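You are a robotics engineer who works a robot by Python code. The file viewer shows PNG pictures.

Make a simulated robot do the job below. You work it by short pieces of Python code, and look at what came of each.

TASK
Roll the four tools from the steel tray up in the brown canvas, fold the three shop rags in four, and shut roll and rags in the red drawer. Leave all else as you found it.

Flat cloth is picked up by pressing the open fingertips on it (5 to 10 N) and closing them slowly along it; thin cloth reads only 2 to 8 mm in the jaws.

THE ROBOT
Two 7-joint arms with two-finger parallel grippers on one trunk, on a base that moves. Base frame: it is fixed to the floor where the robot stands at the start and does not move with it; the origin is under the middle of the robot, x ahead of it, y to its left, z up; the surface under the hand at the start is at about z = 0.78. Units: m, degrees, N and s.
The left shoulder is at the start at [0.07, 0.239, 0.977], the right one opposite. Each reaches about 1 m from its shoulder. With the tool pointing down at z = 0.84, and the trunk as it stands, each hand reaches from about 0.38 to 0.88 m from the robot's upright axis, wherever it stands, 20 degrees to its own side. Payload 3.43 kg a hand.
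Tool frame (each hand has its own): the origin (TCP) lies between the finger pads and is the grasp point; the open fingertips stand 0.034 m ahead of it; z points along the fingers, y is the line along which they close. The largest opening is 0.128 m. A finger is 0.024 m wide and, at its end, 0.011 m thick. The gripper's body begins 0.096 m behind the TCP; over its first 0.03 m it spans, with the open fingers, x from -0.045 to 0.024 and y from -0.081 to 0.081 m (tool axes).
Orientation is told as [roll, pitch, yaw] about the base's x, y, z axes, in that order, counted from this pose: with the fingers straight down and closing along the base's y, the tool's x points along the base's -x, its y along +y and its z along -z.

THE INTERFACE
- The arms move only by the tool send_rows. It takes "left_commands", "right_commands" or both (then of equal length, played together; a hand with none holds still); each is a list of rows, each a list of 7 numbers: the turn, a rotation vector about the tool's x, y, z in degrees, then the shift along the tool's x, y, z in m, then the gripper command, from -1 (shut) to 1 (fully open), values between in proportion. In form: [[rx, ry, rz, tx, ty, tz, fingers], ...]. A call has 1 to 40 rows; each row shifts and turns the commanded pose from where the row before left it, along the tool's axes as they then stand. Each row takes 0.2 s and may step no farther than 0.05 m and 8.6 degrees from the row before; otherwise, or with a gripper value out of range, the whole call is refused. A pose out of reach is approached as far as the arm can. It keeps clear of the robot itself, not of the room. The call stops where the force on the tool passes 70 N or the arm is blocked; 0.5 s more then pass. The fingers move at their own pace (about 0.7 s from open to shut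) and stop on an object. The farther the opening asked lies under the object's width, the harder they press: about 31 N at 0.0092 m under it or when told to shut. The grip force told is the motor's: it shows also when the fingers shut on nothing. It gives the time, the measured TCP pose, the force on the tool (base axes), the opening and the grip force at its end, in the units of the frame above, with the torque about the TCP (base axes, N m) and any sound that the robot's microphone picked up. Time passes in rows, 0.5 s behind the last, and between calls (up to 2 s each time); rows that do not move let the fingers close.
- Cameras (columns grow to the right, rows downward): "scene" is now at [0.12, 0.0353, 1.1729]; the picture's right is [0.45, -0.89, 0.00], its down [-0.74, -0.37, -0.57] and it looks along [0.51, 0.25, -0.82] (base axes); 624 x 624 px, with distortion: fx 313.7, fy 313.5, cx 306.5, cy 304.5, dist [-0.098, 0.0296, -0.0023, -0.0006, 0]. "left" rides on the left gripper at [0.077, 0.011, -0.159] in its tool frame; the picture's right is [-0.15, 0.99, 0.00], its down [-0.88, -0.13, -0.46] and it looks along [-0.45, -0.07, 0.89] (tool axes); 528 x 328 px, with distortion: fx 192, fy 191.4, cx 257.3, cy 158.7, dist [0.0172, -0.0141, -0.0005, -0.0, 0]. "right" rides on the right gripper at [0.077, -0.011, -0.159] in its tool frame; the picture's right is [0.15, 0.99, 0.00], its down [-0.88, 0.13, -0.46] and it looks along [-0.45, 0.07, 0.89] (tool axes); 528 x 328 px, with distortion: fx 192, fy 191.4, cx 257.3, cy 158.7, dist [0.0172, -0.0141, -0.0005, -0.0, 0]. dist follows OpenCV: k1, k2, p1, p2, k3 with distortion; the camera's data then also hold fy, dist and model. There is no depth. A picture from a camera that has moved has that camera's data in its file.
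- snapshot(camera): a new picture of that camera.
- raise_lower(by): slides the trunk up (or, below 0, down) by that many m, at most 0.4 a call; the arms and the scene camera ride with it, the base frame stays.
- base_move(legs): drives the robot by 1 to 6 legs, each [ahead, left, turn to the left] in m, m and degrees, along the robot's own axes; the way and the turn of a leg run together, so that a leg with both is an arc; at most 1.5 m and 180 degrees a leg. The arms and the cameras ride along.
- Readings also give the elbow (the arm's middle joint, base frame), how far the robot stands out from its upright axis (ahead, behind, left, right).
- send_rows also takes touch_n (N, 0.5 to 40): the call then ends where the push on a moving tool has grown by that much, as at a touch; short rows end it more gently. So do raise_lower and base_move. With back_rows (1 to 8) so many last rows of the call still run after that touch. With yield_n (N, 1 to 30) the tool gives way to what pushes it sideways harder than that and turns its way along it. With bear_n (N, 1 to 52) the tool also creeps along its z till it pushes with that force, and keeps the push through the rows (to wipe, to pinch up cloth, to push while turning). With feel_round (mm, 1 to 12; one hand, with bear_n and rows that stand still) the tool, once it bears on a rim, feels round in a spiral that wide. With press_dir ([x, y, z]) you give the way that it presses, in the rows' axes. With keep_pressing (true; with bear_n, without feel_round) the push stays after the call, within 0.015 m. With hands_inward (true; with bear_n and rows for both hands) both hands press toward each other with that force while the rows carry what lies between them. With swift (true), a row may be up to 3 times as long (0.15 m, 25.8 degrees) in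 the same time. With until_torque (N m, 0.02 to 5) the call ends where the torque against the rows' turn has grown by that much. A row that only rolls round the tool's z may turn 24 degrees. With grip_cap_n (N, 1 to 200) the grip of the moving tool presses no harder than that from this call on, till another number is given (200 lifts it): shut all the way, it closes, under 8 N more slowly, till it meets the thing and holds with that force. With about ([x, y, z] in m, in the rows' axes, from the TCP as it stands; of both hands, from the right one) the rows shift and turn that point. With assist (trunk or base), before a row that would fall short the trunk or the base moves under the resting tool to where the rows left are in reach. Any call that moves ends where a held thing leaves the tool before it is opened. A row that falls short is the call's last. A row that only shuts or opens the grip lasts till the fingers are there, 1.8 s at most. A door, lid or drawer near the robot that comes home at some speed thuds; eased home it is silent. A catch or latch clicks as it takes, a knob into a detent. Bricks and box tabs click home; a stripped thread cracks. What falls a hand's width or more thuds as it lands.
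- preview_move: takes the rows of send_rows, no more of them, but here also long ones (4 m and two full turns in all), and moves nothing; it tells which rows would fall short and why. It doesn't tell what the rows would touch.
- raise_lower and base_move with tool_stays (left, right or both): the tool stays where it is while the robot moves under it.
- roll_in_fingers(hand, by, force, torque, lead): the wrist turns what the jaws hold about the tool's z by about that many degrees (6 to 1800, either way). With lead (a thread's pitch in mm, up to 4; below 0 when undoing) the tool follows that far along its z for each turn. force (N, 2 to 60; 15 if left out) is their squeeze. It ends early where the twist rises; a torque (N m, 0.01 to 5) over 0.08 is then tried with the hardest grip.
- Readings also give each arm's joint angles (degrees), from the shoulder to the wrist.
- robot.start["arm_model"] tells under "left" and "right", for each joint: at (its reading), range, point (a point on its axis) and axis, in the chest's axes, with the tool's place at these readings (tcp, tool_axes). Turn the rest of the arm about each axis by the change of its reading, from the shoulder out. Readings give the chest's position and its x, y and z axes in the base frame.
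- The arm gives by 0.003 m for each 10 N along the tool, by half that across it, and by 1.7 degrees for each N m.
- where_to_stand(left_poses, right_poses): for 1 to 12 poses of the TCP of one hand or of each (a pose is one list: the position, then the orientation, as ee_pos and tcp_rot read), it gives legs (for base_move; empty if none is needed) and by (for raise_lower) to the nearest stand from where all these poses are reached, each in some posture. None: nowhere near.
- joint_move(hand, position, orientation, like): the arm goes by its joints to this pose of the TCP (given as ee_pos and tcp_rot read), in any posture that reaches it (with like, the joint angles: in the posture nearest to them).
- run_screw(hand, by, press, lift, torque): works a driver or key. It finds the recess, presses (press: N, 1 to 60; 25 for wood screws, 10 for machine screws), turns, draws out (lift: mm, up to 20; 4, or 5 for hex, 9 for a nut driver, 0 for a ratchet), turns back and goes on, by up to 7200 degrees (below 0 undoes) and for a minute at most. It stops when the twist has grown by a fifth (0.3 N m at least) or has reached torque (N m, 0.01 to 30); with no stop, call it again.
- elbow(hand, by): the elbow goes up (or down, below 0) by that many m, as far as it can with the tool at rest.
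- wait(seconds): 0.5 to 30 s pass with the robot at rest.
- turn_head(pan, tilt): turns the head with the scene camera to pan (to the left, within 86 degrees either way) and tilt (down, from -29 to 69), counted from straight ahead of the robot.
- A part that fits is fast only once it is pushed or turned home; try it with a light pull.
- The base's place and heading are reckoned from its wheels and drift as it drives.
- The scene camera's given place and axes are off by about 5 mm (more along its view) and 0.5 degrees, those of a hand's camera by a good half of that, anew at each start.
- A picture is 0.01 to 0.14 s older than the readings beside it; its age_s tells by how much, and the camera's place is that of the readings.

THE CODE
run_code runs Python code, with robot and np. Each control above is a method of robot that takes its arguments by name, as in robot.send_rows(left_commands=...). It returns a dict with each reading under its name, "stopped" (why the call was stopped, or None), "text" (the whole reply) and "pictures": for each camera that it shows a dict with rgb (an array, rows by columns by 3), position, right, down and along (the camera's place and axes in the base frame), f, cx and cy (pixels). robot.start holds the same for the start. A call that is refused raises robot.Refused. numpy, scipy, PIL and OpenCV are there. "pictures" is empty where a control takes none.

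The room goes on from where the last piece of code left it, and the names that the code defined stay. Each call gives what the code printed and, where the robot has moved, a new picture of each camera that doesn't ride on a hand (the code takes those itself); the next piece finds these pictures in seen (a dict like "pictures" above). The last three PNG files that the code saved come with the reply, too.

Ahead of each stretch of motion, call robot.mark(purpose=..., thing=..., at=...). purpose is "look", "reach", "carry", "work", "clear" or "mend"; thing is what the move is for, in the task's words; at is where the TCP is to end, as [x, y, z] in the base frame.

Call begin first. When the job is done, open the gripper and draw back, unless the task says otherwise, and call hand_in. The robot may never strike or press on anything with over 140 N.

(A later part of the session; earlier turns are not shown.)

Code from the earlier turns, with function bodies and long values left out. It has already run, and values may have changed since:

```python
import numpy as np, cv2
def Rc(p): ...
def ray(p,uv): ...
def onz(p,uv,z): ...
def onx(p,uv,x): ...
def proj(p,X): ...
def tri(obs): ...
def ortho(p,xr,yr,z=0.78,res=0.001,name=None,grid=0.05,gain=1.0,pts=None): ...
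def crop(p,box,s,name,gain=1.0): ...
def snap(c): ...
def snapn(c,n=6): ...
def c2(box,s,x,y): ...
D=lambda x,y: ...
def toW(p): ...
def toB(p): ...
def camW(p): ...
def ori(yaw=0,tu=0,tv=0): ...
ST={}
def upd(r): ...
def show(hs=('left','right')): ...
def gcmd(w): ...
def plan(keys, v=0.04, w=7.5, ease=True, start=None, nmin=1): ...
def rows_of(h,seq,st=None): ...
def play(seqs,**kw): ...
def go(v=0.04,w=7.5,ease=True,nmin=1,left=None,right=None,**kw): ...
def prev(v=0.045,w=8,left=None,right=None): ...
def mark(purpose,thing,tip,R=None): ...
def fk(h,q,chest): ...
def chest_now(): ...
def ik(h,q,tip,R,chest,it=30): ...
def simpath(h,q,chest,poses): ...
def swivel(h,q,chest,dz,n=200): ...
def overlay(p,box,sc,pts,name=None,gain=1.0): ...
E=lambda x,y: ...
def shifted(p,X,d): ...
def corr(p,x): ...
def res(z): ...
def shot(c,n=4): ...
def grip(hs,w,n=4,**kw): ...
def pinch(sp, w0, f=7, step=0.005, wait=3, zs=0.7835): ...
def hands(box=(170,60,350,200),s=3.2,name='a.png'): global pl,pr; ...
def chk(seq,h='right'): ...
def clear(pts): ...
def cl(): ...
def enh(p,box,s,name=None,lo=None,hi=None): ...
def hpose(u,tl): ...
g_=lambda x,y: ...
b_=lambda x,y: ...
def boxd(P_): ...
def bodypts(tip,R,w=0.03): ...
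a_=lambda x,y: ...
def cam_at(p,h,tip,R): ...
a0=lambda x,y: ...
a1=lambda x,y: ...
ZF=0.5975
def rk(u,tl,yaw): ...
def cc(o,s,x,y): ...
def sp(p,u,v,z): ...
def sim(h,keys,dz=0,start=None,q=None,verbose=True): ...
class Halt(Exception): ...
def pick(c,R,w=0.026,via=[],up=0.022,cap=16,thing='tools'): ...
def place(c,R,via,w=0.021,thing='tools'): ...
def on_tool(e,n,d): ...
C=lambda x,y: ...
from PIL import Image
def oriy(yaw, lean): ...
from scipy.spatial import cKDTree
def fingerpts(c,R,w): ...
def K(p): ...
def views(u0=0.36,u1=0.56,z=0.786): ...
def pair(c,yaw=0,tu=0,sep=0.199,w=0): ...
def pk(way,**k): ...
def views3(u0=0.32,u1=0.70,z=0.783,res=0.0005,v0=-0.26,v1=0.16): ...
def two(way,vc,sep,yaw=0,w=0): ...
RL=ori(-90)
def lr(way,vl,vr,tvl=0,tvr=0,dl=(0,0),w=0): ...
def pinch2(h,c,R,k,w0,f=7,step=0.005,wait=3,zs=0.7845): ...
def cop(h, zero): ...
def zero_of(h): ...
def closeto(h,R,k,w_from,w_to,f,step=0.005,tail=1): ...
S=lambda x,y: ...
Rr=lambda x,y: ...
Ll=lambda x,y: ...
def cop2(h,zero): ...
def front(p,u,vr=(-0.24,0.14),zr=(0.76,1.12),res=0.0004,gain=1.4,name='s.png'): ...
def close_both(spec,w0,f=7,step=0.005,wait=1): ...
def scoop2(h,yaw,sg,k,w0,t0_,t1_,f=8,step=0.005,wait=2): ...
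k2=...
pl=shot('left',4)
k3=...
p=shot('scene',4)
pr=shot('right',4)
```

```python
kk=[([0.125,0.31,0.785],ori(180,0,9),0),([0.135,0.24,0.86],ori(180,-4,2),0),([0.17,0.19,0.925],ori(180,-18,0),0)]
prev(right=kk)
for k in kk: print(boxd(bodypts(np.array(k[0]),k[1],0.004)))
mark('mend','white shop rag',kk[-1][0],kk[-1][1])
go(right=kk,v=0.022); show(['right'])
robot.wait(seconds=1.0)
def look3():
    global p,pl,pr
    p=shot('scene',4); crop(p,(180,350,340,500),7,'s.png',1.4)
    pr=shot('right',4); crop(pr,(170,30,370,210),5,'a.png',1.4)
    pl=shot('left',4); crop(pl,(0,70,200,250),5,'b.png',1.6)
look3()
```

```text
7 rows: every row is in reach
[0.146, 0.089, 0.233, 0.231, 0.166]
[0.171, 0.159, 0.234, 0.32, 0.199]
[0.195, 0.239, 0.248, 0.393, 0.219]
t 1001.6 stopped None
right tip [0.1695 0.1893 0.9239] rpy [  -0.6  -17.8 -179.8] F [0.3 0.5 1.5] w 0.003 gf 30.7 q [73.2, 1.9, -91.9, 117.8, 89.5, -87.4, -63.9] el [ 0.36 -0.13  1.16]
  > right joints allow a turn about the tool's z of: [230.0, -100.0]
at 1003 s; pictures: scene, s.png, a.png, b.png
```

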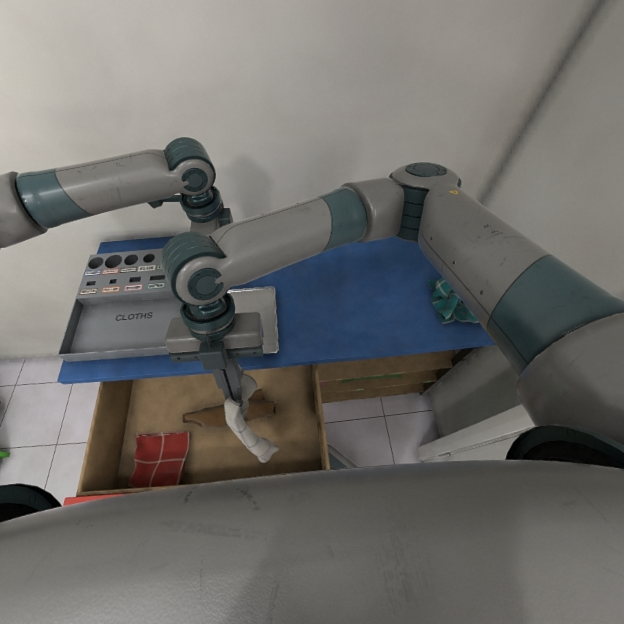

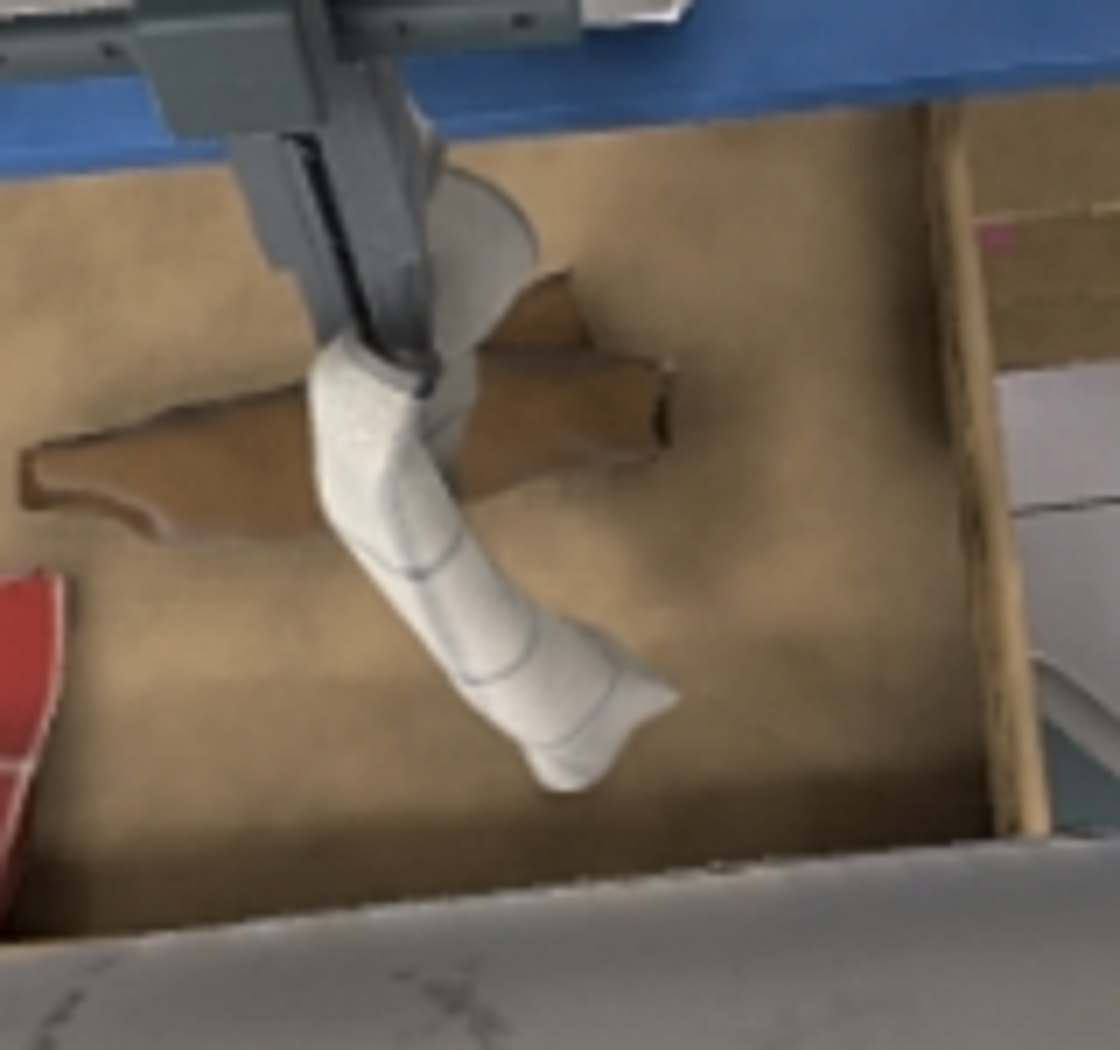

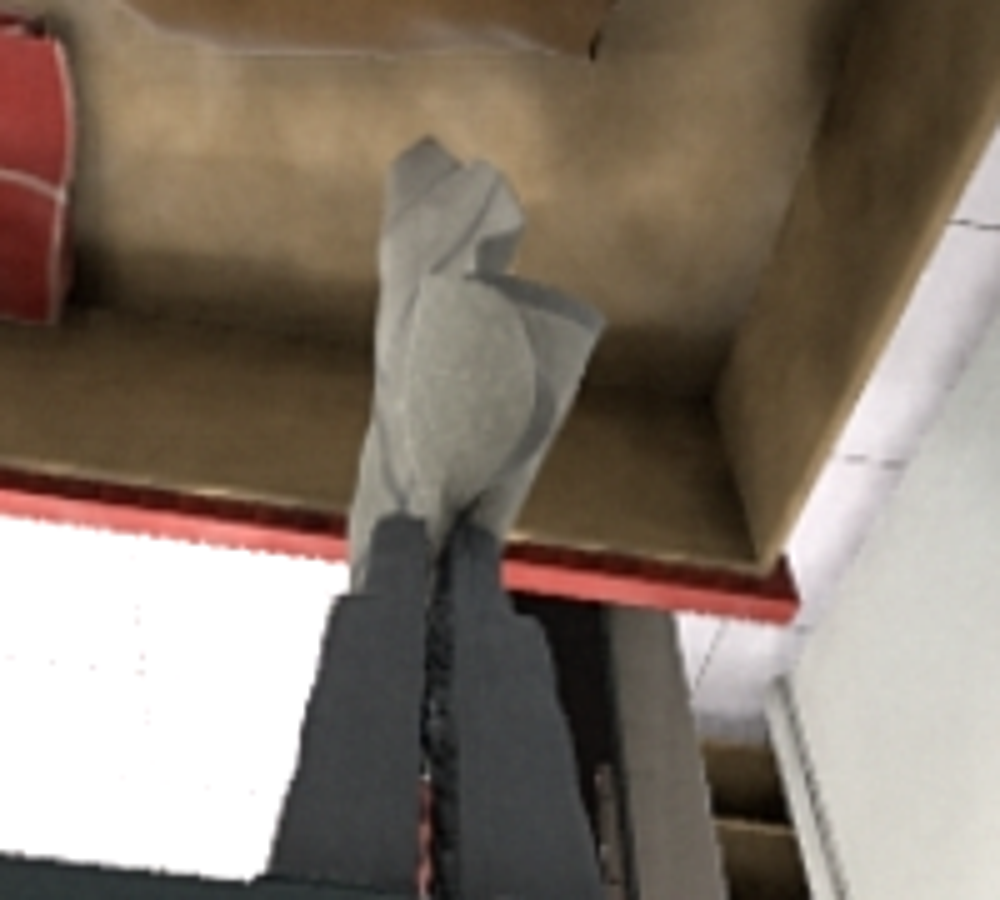

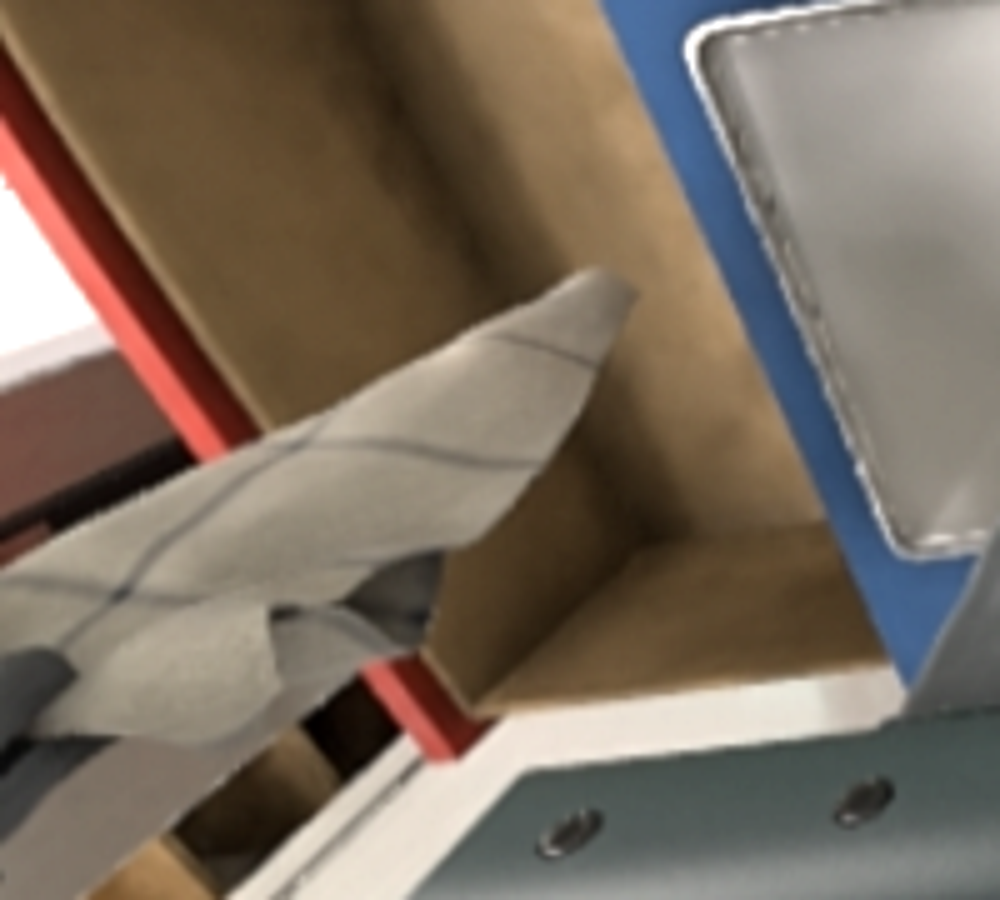

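```python
kk=[([0.165,0.19,0.925],ori(180,11,0),0)]
prev(right=kk)
mark('mend','white shop rag',kk[-1][0],kk[-1][1])
go(right=kk,v=0.022,w=5); show(['right'])
robot.wait(seconds=1.0)
look3()
```

```text
4 rows: every row is in reach
t 1005.4 stopped None
right tip [0.166  0.1901 0.9249] rpy [  0.3  10.9 180. ] F [0.4 0.2 0.8] w 0.003 gf 30.8 q [79.7, -10.7, -101.7, 130.9, 69.5, -98.4, -37.3] el [ 0.36 -0.04  1.2 ]
  > right joints allow a turn about the tool's z of: [170.0, -140.0]
at 1007 s; pictures: scene, s.png, a.png, b.png
```

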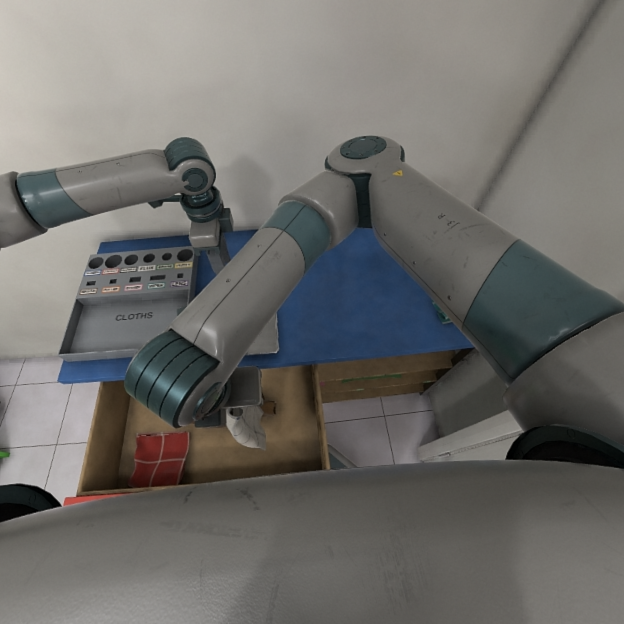

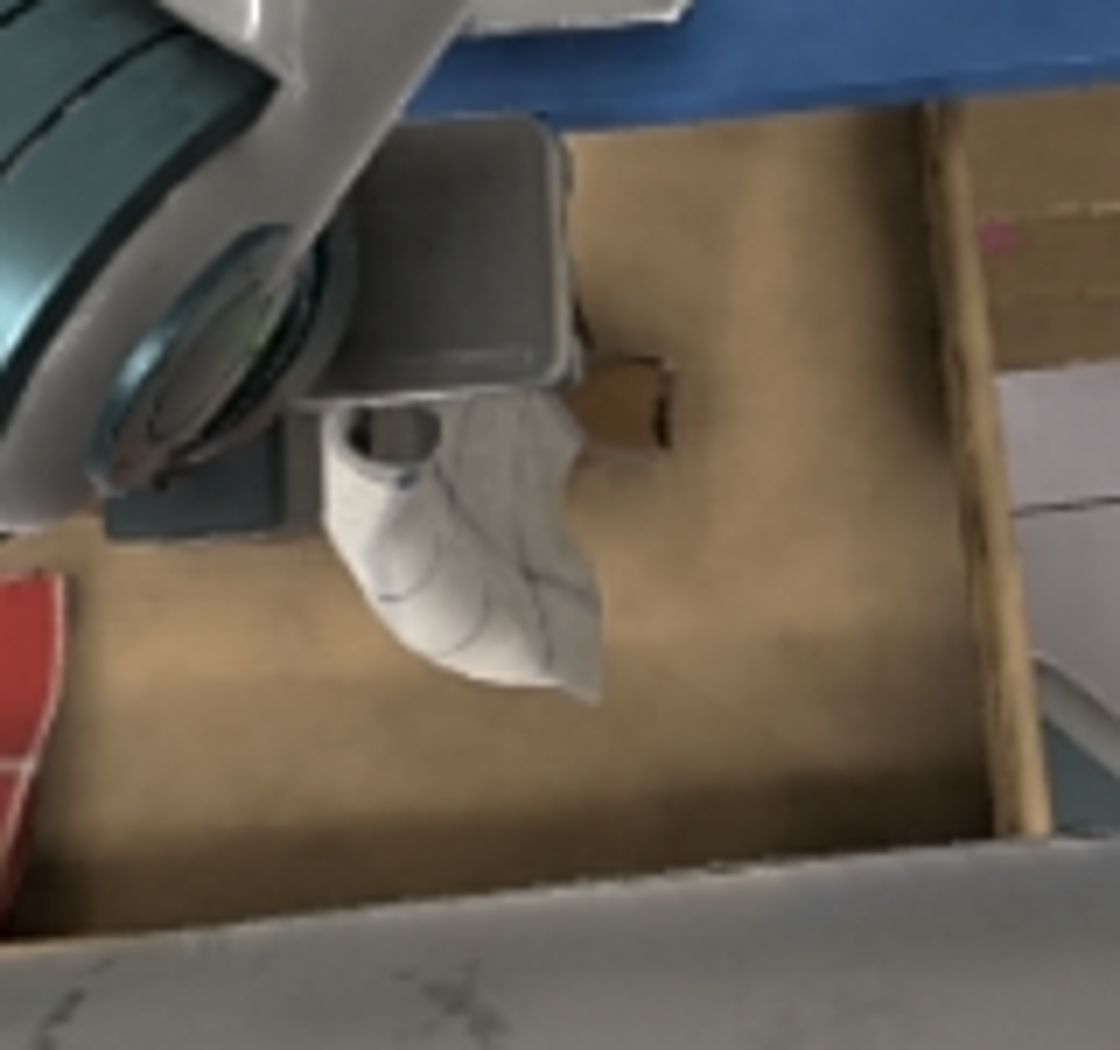

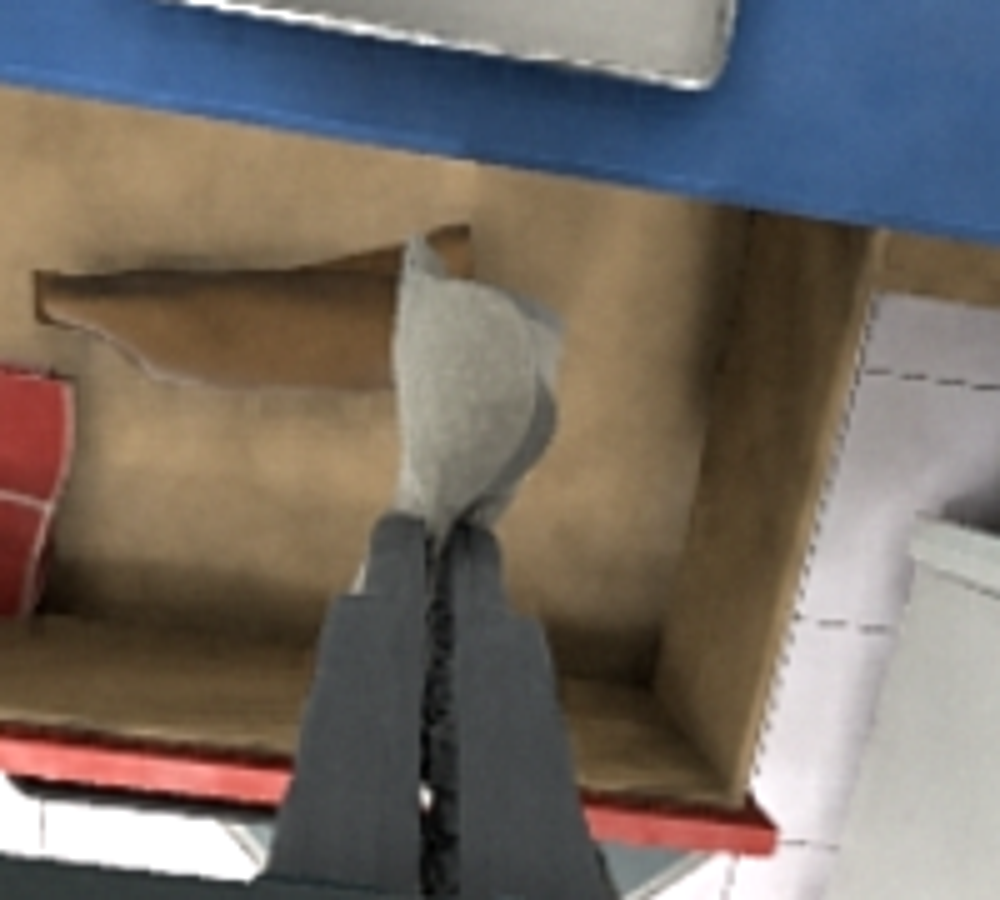

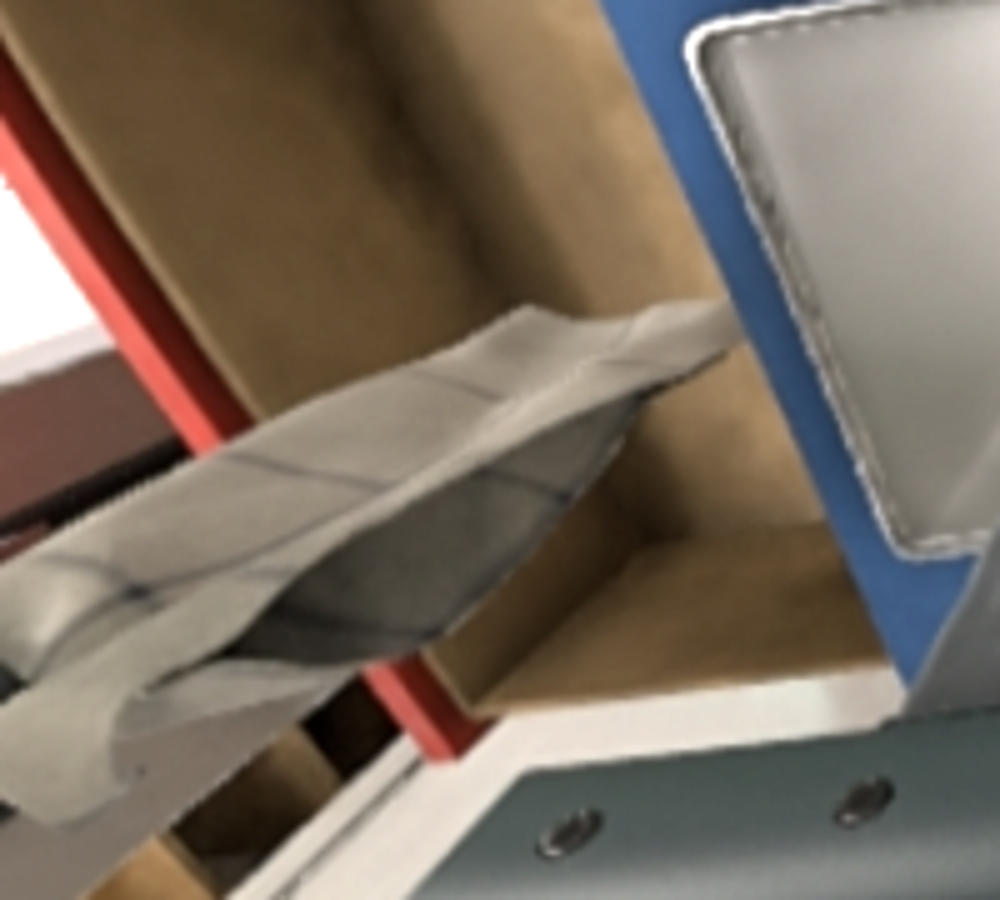

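```python
kk=[([0.185,0.175,1.0],ori(178,2,0),0),([0.205,0.155,1.065],ori(165,-2,0),0),([0.33,0.06,1.08],ori(110),0),([0.45,0.03,1.075],ori(45),0),([0.50,0.055,1.06],ori(0),0)]
kl=[([0.465,0.25,0.90],RL,0.04),([0.46,0.27,0.90],RL,0.035),([0.455,0.28,0.90],RL,0.03),([0.45,0.285,0.90],RL,0.03),([0.45,0.29,0.90],RL,0.03)]
q,o=sim('right',kk); prev(right=kk,left=kl)
if max(x[1] for x in o)<0.002 and min(x[0] for x in o)>0.02:
    mark('mend','white shop rag',kk[-1][0],kk[-1][1])
    go(right=kk,left=kl,v=0.028,w=7); show()
    robot.wait(seconds=1.0)
    p=shot('scene',4); crop(p,(220,150,360,320),7,'s.png',1.4)
    pr=shot('right',4); crop(pr,(170,30,370,210),5,'a.png',1.4)
```

```text
right [0.185 0.175 1.   ] clear 0.214 err 0.000 [ 84.  -3. -88. 130.  85. -96. -45.] [ 0.38 -0.09  1.24]
right [0.205 0.155 1.065] clear 0.214 err 0.000 [ 89.   2. -80. 128.  97. -98. -38.] [ 0.38 -0.13  1.28]
right [0.33 0.06 1.08] clear 0.154 err 0.000 [ 91.  21. -80. 122.  96. -99.  -8.] [ 0.37 -0.27  1.3 ]
right [0.45  0.03  1.075] clear 0.142 err 0.000 [ 92.  24. -82. 103.  93. -98.  35.] [ 0.36 -0.29  1.3 ]
right [0.5   0.055 1.06 ] clear 0.145 err 0.000 [ 91.  19. -84.  92.  91. -96.  73.] [ 0.37 -0.26  1.29]
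25 rows: every row is in reach
t 1014.2 stopped None
left tip [0.4501 0.2886 0.8998] rpy [ -0.1   0.4 -90. ] F [ 0.4 -0.4 -0.2] w 0.0312 gf 0.1 q [76.9, 40.4, -90.0, 107.8, 77.6, -85.4, -22.5] el [0.29 0.58 1.21]
right tip [0.4996 0.056  1.0596] rpy [ 0.1 -0.1  0.2] F [-0.2  0.4  0.8] w 0.003 gf 30.8 q [90.1, 19.0, -83.2, 92.8, 90.1, -96.7, 73.9] el [ 0.37 -0.26  1.29]
  > left joints allow a turn about the tool's z of: [150.0, -200.0]
  > right joints allow a turn about the tool's z of: [100.0, -240.0]
at 1015 s; pictures: scene, s.png, a.png
```

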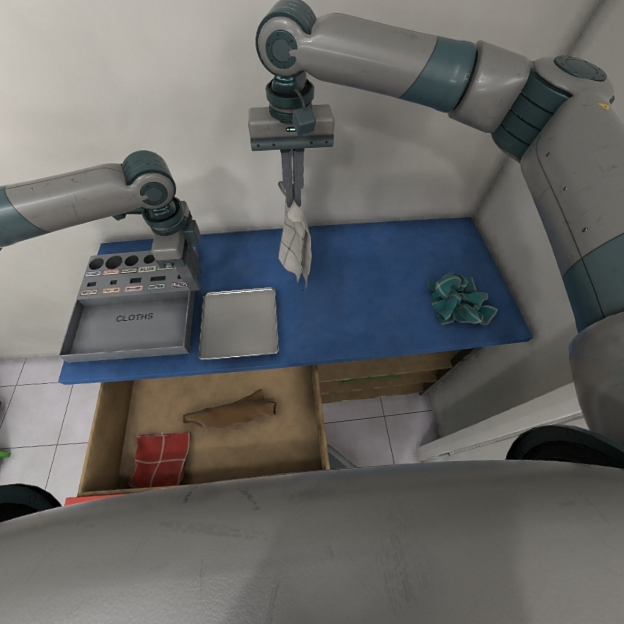

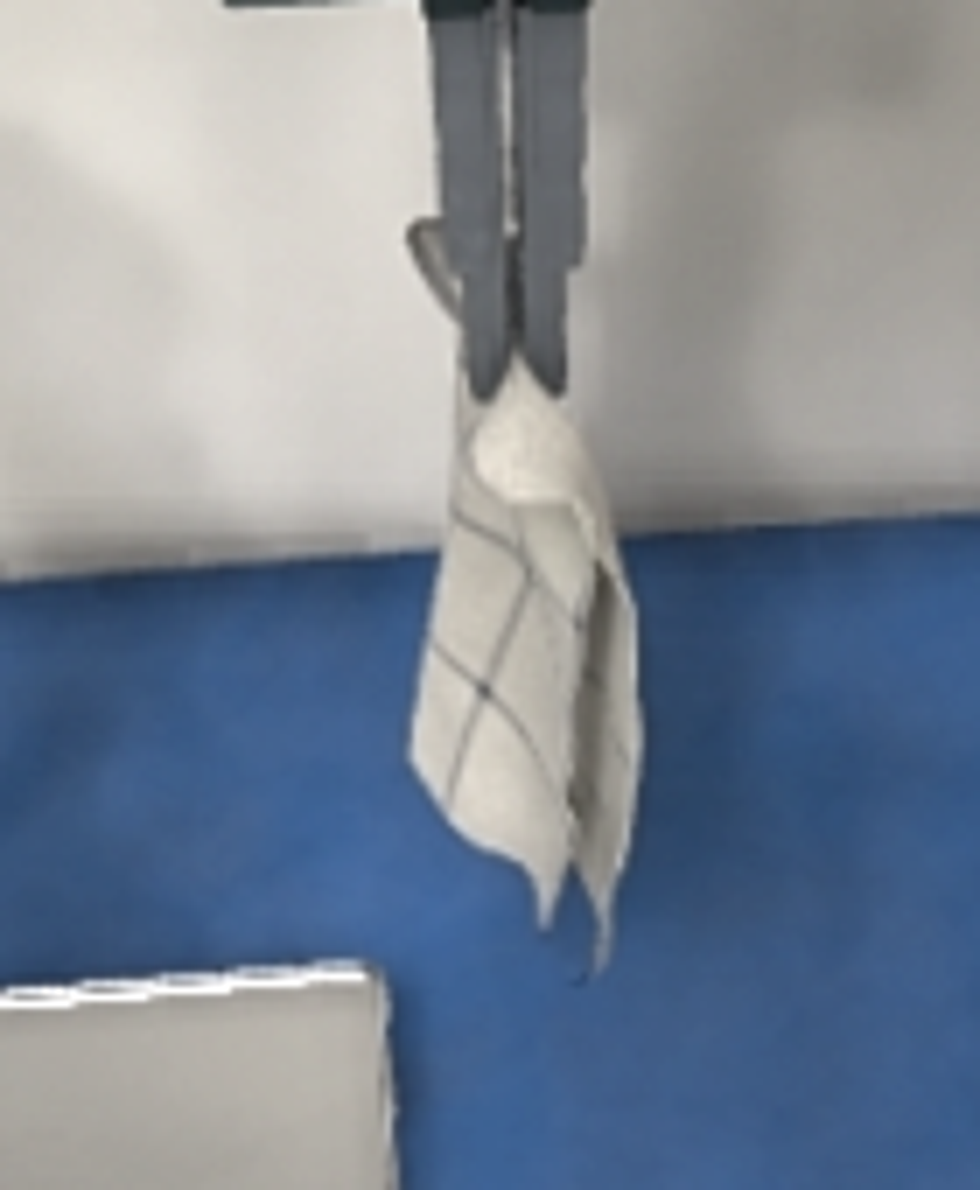

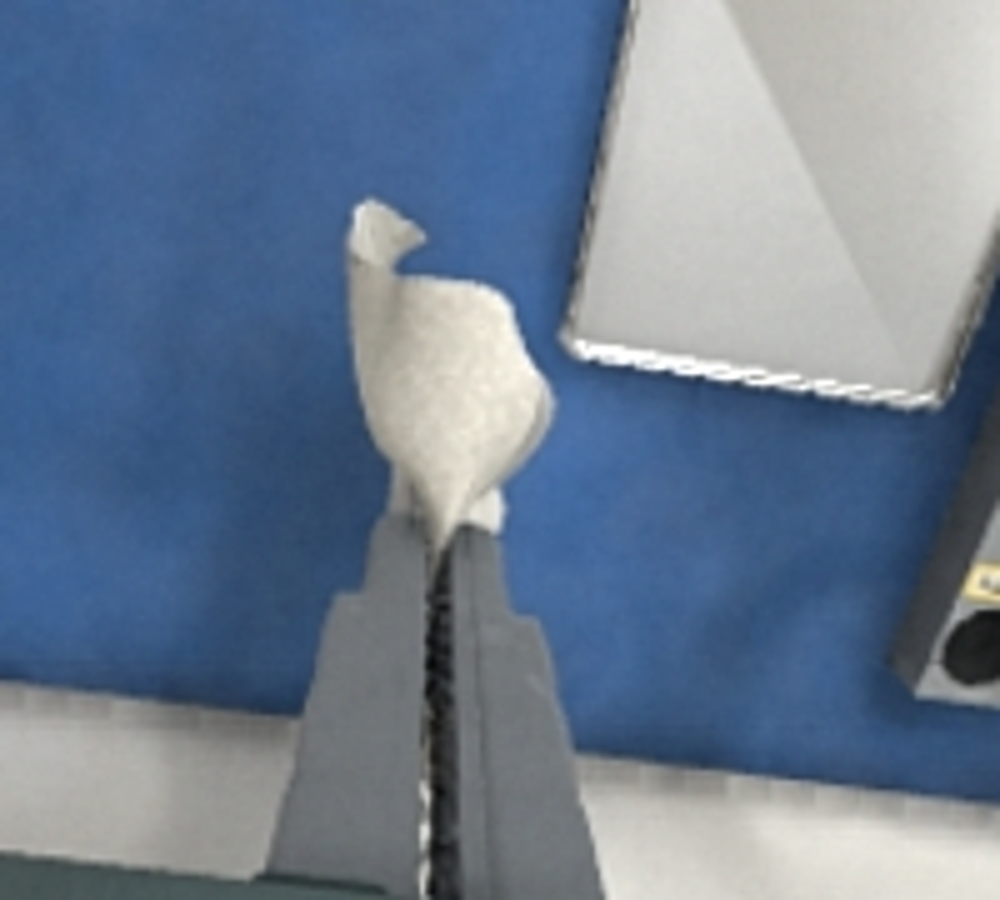

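```python
kk=[([0.505,0.066,1.035],ori(-20),0),([0.505,0.055,1.018],ori(-22),0),([0.503,0.01,1.0],ori(-18),0),([0.50,-0.06,0.935],ori(-7),0),([0.50,-0.125,0.87],ori(0),0)]
q,o=sim('right',kk,verbose=False); print(np.round(o,3).T)
kl=[([0.452,0.27,0.90],RL,0.03),([0.455,0.25,0.895],RL,0.03),([0.458,0.22,0.89],RL,0.03),([0.463,0.16,0.88],RL,0.03),([0.47,0.10,0.865],RL,0.03)]
mark('mend','white shop rag',kk[-1][0],kk[-1][1])
go(right=kk,left=kl,v=0.018); show()
p=shot('scene',4); pl=shot('left',4); pr=shot('right',4)
a=ortho(p,(0.38,0.64),(-0.16,0.12),z=0.783,res=0.0004,grid=0.02,gain=1.4)
b=ortho(pr,(0.38,0.64),(-0.16,0.12),z=0.783,res=0.0004,grid=0.02,gain=1.4)
Image.fromarray(np.hstack([a,b])).save('s.png')
ortho(pl,(0.38,0.64),(-0.16,0.12),z=0.783,res=0.0004,grid=0.02,gain=1.4,name='a.png')
```

```text
[[0.155 0.155 0.139 0.099 0.065]
 [0.    0.    0.    0.    0.   ]]
t 1020.5 stopped None
left tip [0.4705 0.0994 0.8664] rpy [  0.3  -0.1 -90. ] F [0.1 0.  0.2] w 0.0312 gf 0.0 q [75.3, 16.3, -91.6, 92.6, 75.1, -84.8, -13.2] el [0.36 0.42 1.18]
right tip [ 0.5007 -0.1245  0.8713] rpy [0.2 0.  0. ] F [0.2 0.  0.5] w 0.003 gf 31.0 q [76.2, 39.1, -91.0, 97.1, 78.0, -81.4, 59.2] el [ 0.3  -0.39  1.2 ]
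  > left joints allow a turn about the tool's z of: [160.0, -200.0]
  > right joints allow a turn about the tool's z of: [110.0, -230.0]
at 1020 s; pictures: scene, s.png, a.png
```

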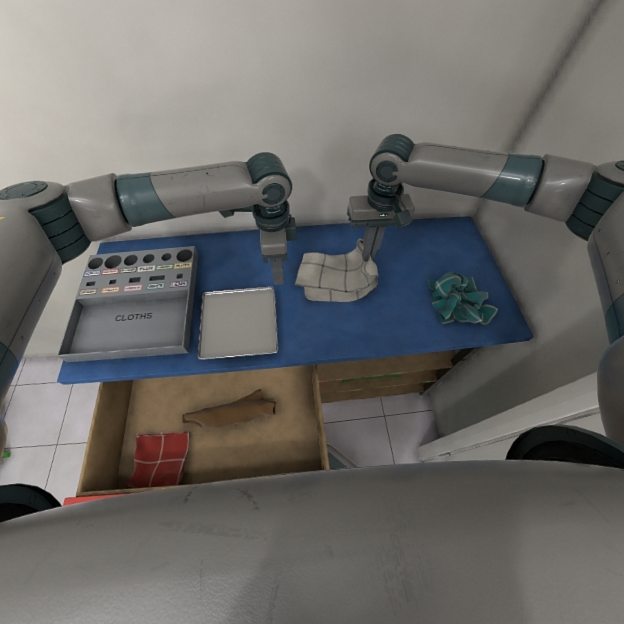

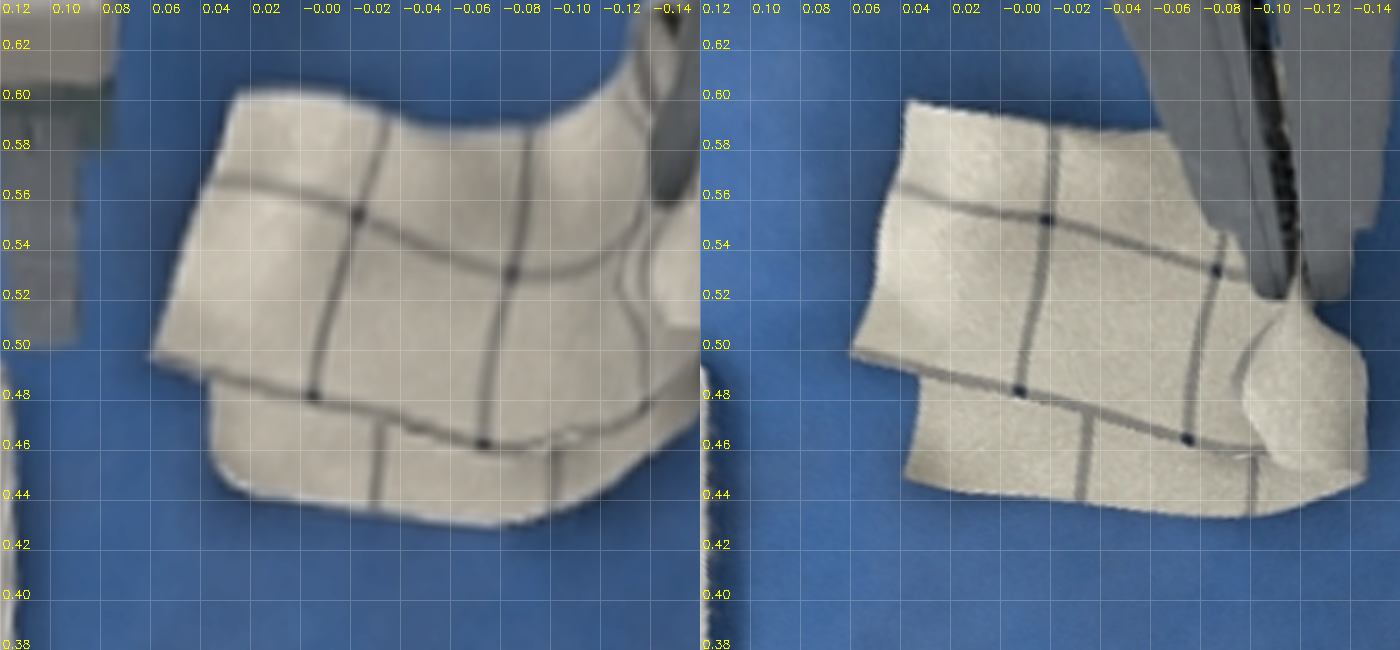

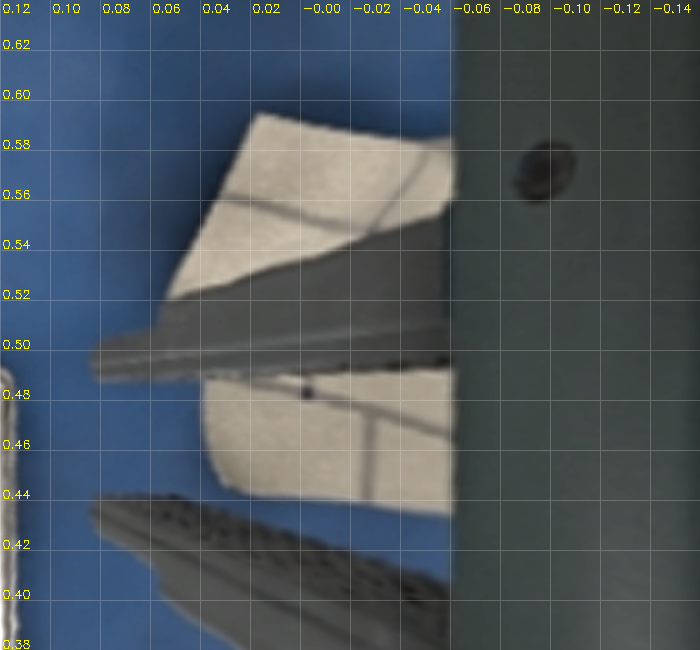

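```python
Rl=ori(-103)
kl=[([0.505,0.04,0.83],ori(-98),0.026),([0.521,0.015,0.80],Rl,0.026),([0.521,0.015,0.787],Rl,0.026)]
kr=[([0.50,-0.130,0.866],ori(0,0,8),0),([0.50,-0.134,0.863],ori(0,0,13),0),([0.50,-0.135,0.862],ori(0,0,14),0)]
q,o=sim('right',kr,verbose=False); print(np.round(o,3).T)
d=cKDTree(bodypts(np.array([0.50,-0.135,0.862]),ori(0,0,14),0.004)).query(bodypts(np.array([0.472,-0.005,0.783]),ori(-92),0.026))[0].min(); print('hands apart',d)
mark('mend','white shop rag',kl[-1][0],Rl)
go(left=kl,right=kr,v=0.02); show()
pl=shot('left',4); crop(pl,(150,30,380,220),5,'b.png',1.4)
t0=ST['left']['tip'].copy()
mark('mend','white shop rag',[0.48,0.0,0.783],ori(-93))
s=plan({'left':[([0.482,-0.001,t0[2]],ori(-94),0.026)]},0.007,3)
s['left']=[(t0,Rl,0.026)]*4+s['left']
play(s,bear_n=3); show(['left'])
p=shot('scene',4); pl=shot('left',4); pr=shot('right',4)
a=ortho(pl,(0.38,0.64),(-0.16,0.12),z=0.783,res=0.0004,grid=0.02,gain=1.4)
b=ortho(pr,(0.38,0.64),(-0.16,0.12),z=0.783,res=0.0004,grid=0.02,gain=1.4)
Image.fromarray(np.hstack([a,b])).save('a.png')
ortho(p,(0.38,0.64),(-0.16,0.12),z=0.783,res=0.0004,grid=0.02,gain=1.4,name='s.png')
```

```text
[[0.04  0.026 0.023]
 [0.    0.    0.   ]]
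hands apart 0.03241408759149577
t 1022.8 stopped None
left tip [0.5205 0.0146 0.7866] rpy [  -0.1    0.  -102.8] F [0.  0.  0.1] w 0.0281 gf 0.0 q [70.1, 0.7, -93.5, 64.7, 73.1, -78.3, -36.8] el [0.35 0.3  1.14]
right tip [ 0.5    -0.1348  0.8616] rpy [13.8 -0.1 -0.2] F [-0.2  0.5  1.2] w 0.003 gf 31.2 q [71.0, 46.0, -85.7, 96.0, 84.7, -71.3, 48.9] el [ 0.26 -0.44  1.18]
  > left joints allow a turn about the tool's z of: [130.0, -240.0]
  > right joints allow a turn about the tool's z of: [120.0, -220.0]
t 1025.8 stopped None
left tip [ 0.482  -0.0011  0.7827] rpy [  0.2   0.1 -94.3] F [2.4 1.3 3.5] w 0.0247 gf 0.0 q [68.4, 1.1, -93.4, 71.8, 70.0, -79.9, -21.4] el [0.35 0.31 1.12]
  > left joints allow a turn about the tool's z of: [150.0, -220.0]
at 1026 s; pictures: scene, b.png, a.png, s.png
```

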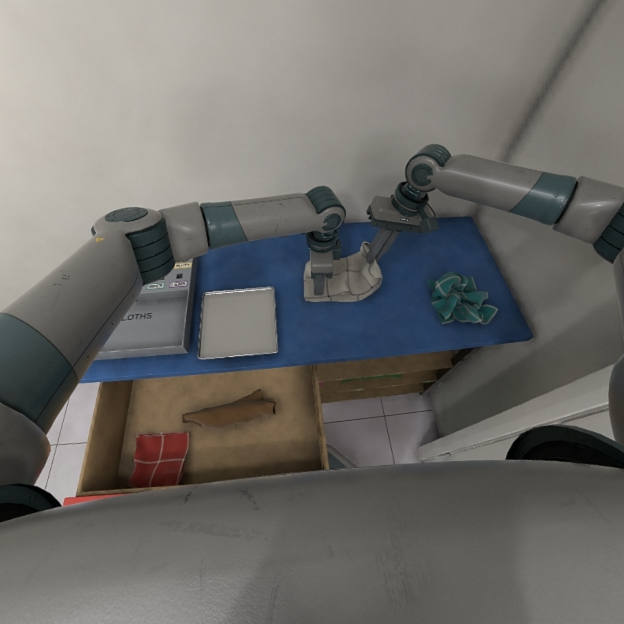

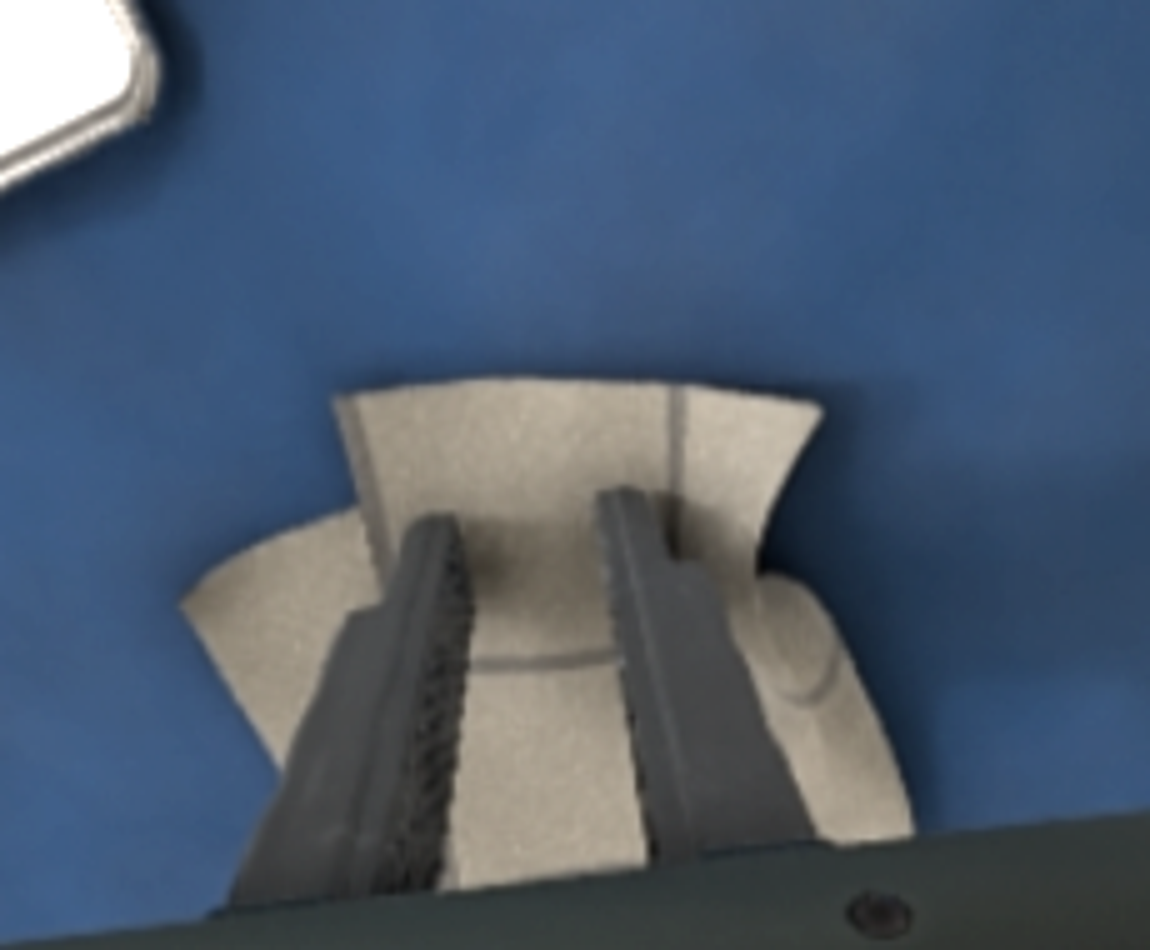

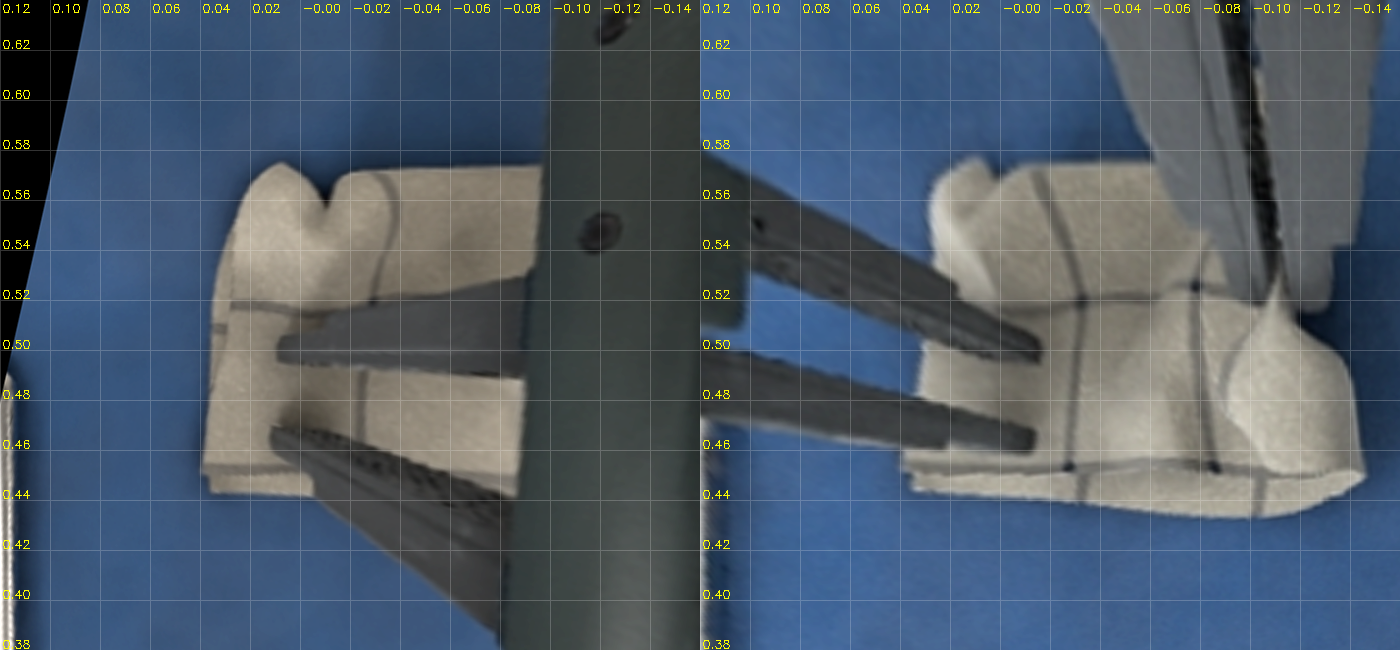

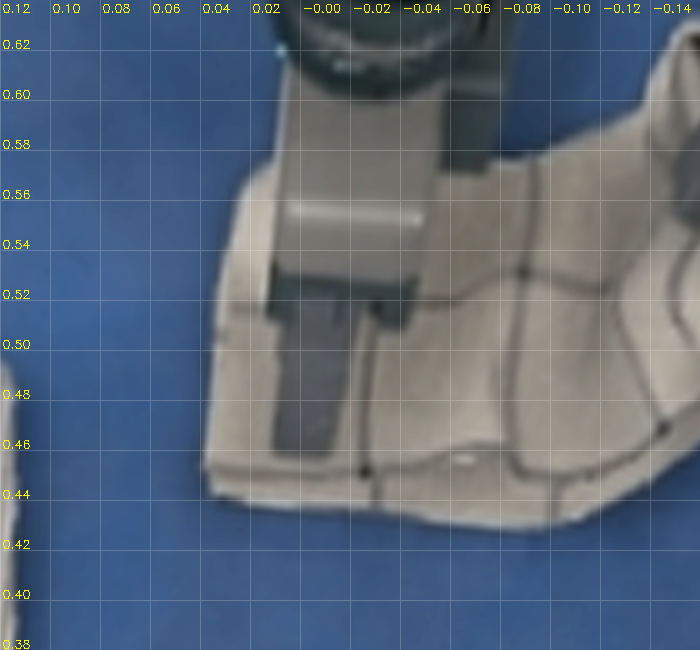

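```python
t0=ST['left']['tip'].copy()
mark('mend','white shop rag',[0.471,0.0,0.783],ori(-93))
s=plan({'left':[([0.471,0.000,t0[2]],ori(-93),0.026)]},0.005,3)
play(s,bear_n=3); show(['left'])
t0=ST['left']['tip'].copy()
mark('clear','white shop rag',[0.50,0.05,0.84],RL)
go(left=[(t0+[0,0,0.015],ori(-93),0.026),([0.50,0.045,0.84],RL,0.026)],v=0.025)
p=shot('scene',4); pl=shot('left',4); pr=shot('right',4)
a=ortho(pl,(0.38,0.64),(-0.16,0.12),z=0.783,res=0.0004,grid=0.02,gain=1.4)
b=ortho(pr,(0.38,0.64),(-0.16,0.12),z=0.783,res=0.0004,grid=0.02,gain=1.4)
Image.fromarray(np.hstack([a,b])).save('a.png')
ortho(p,(0.38,0.64),(-0.16,0.12),z=0.783,res=0.0004,grid=0.02,gain=1.4,name='s.png')
crop(pr,(250,40,400,200),6,'b.png',1.4)
```

```text
t 1027.1 stopped None
left tip [ 0.4709 -0.0001  0.7827] rpy [ -0.1   0.1 -92.7] F [ 2.2 -0.2  3. ] w 0.0251 gf 0.1 q [68.1, 1.8, -93.3, 74.2, 69.6, -80.5, -18.3] el [0.35 0.31 1.12]
  > left joints allow a turn about the tool's z of: [150.0, -220.0]
at 1029 s; pictures: scene, a.png, s.png, b.png
```

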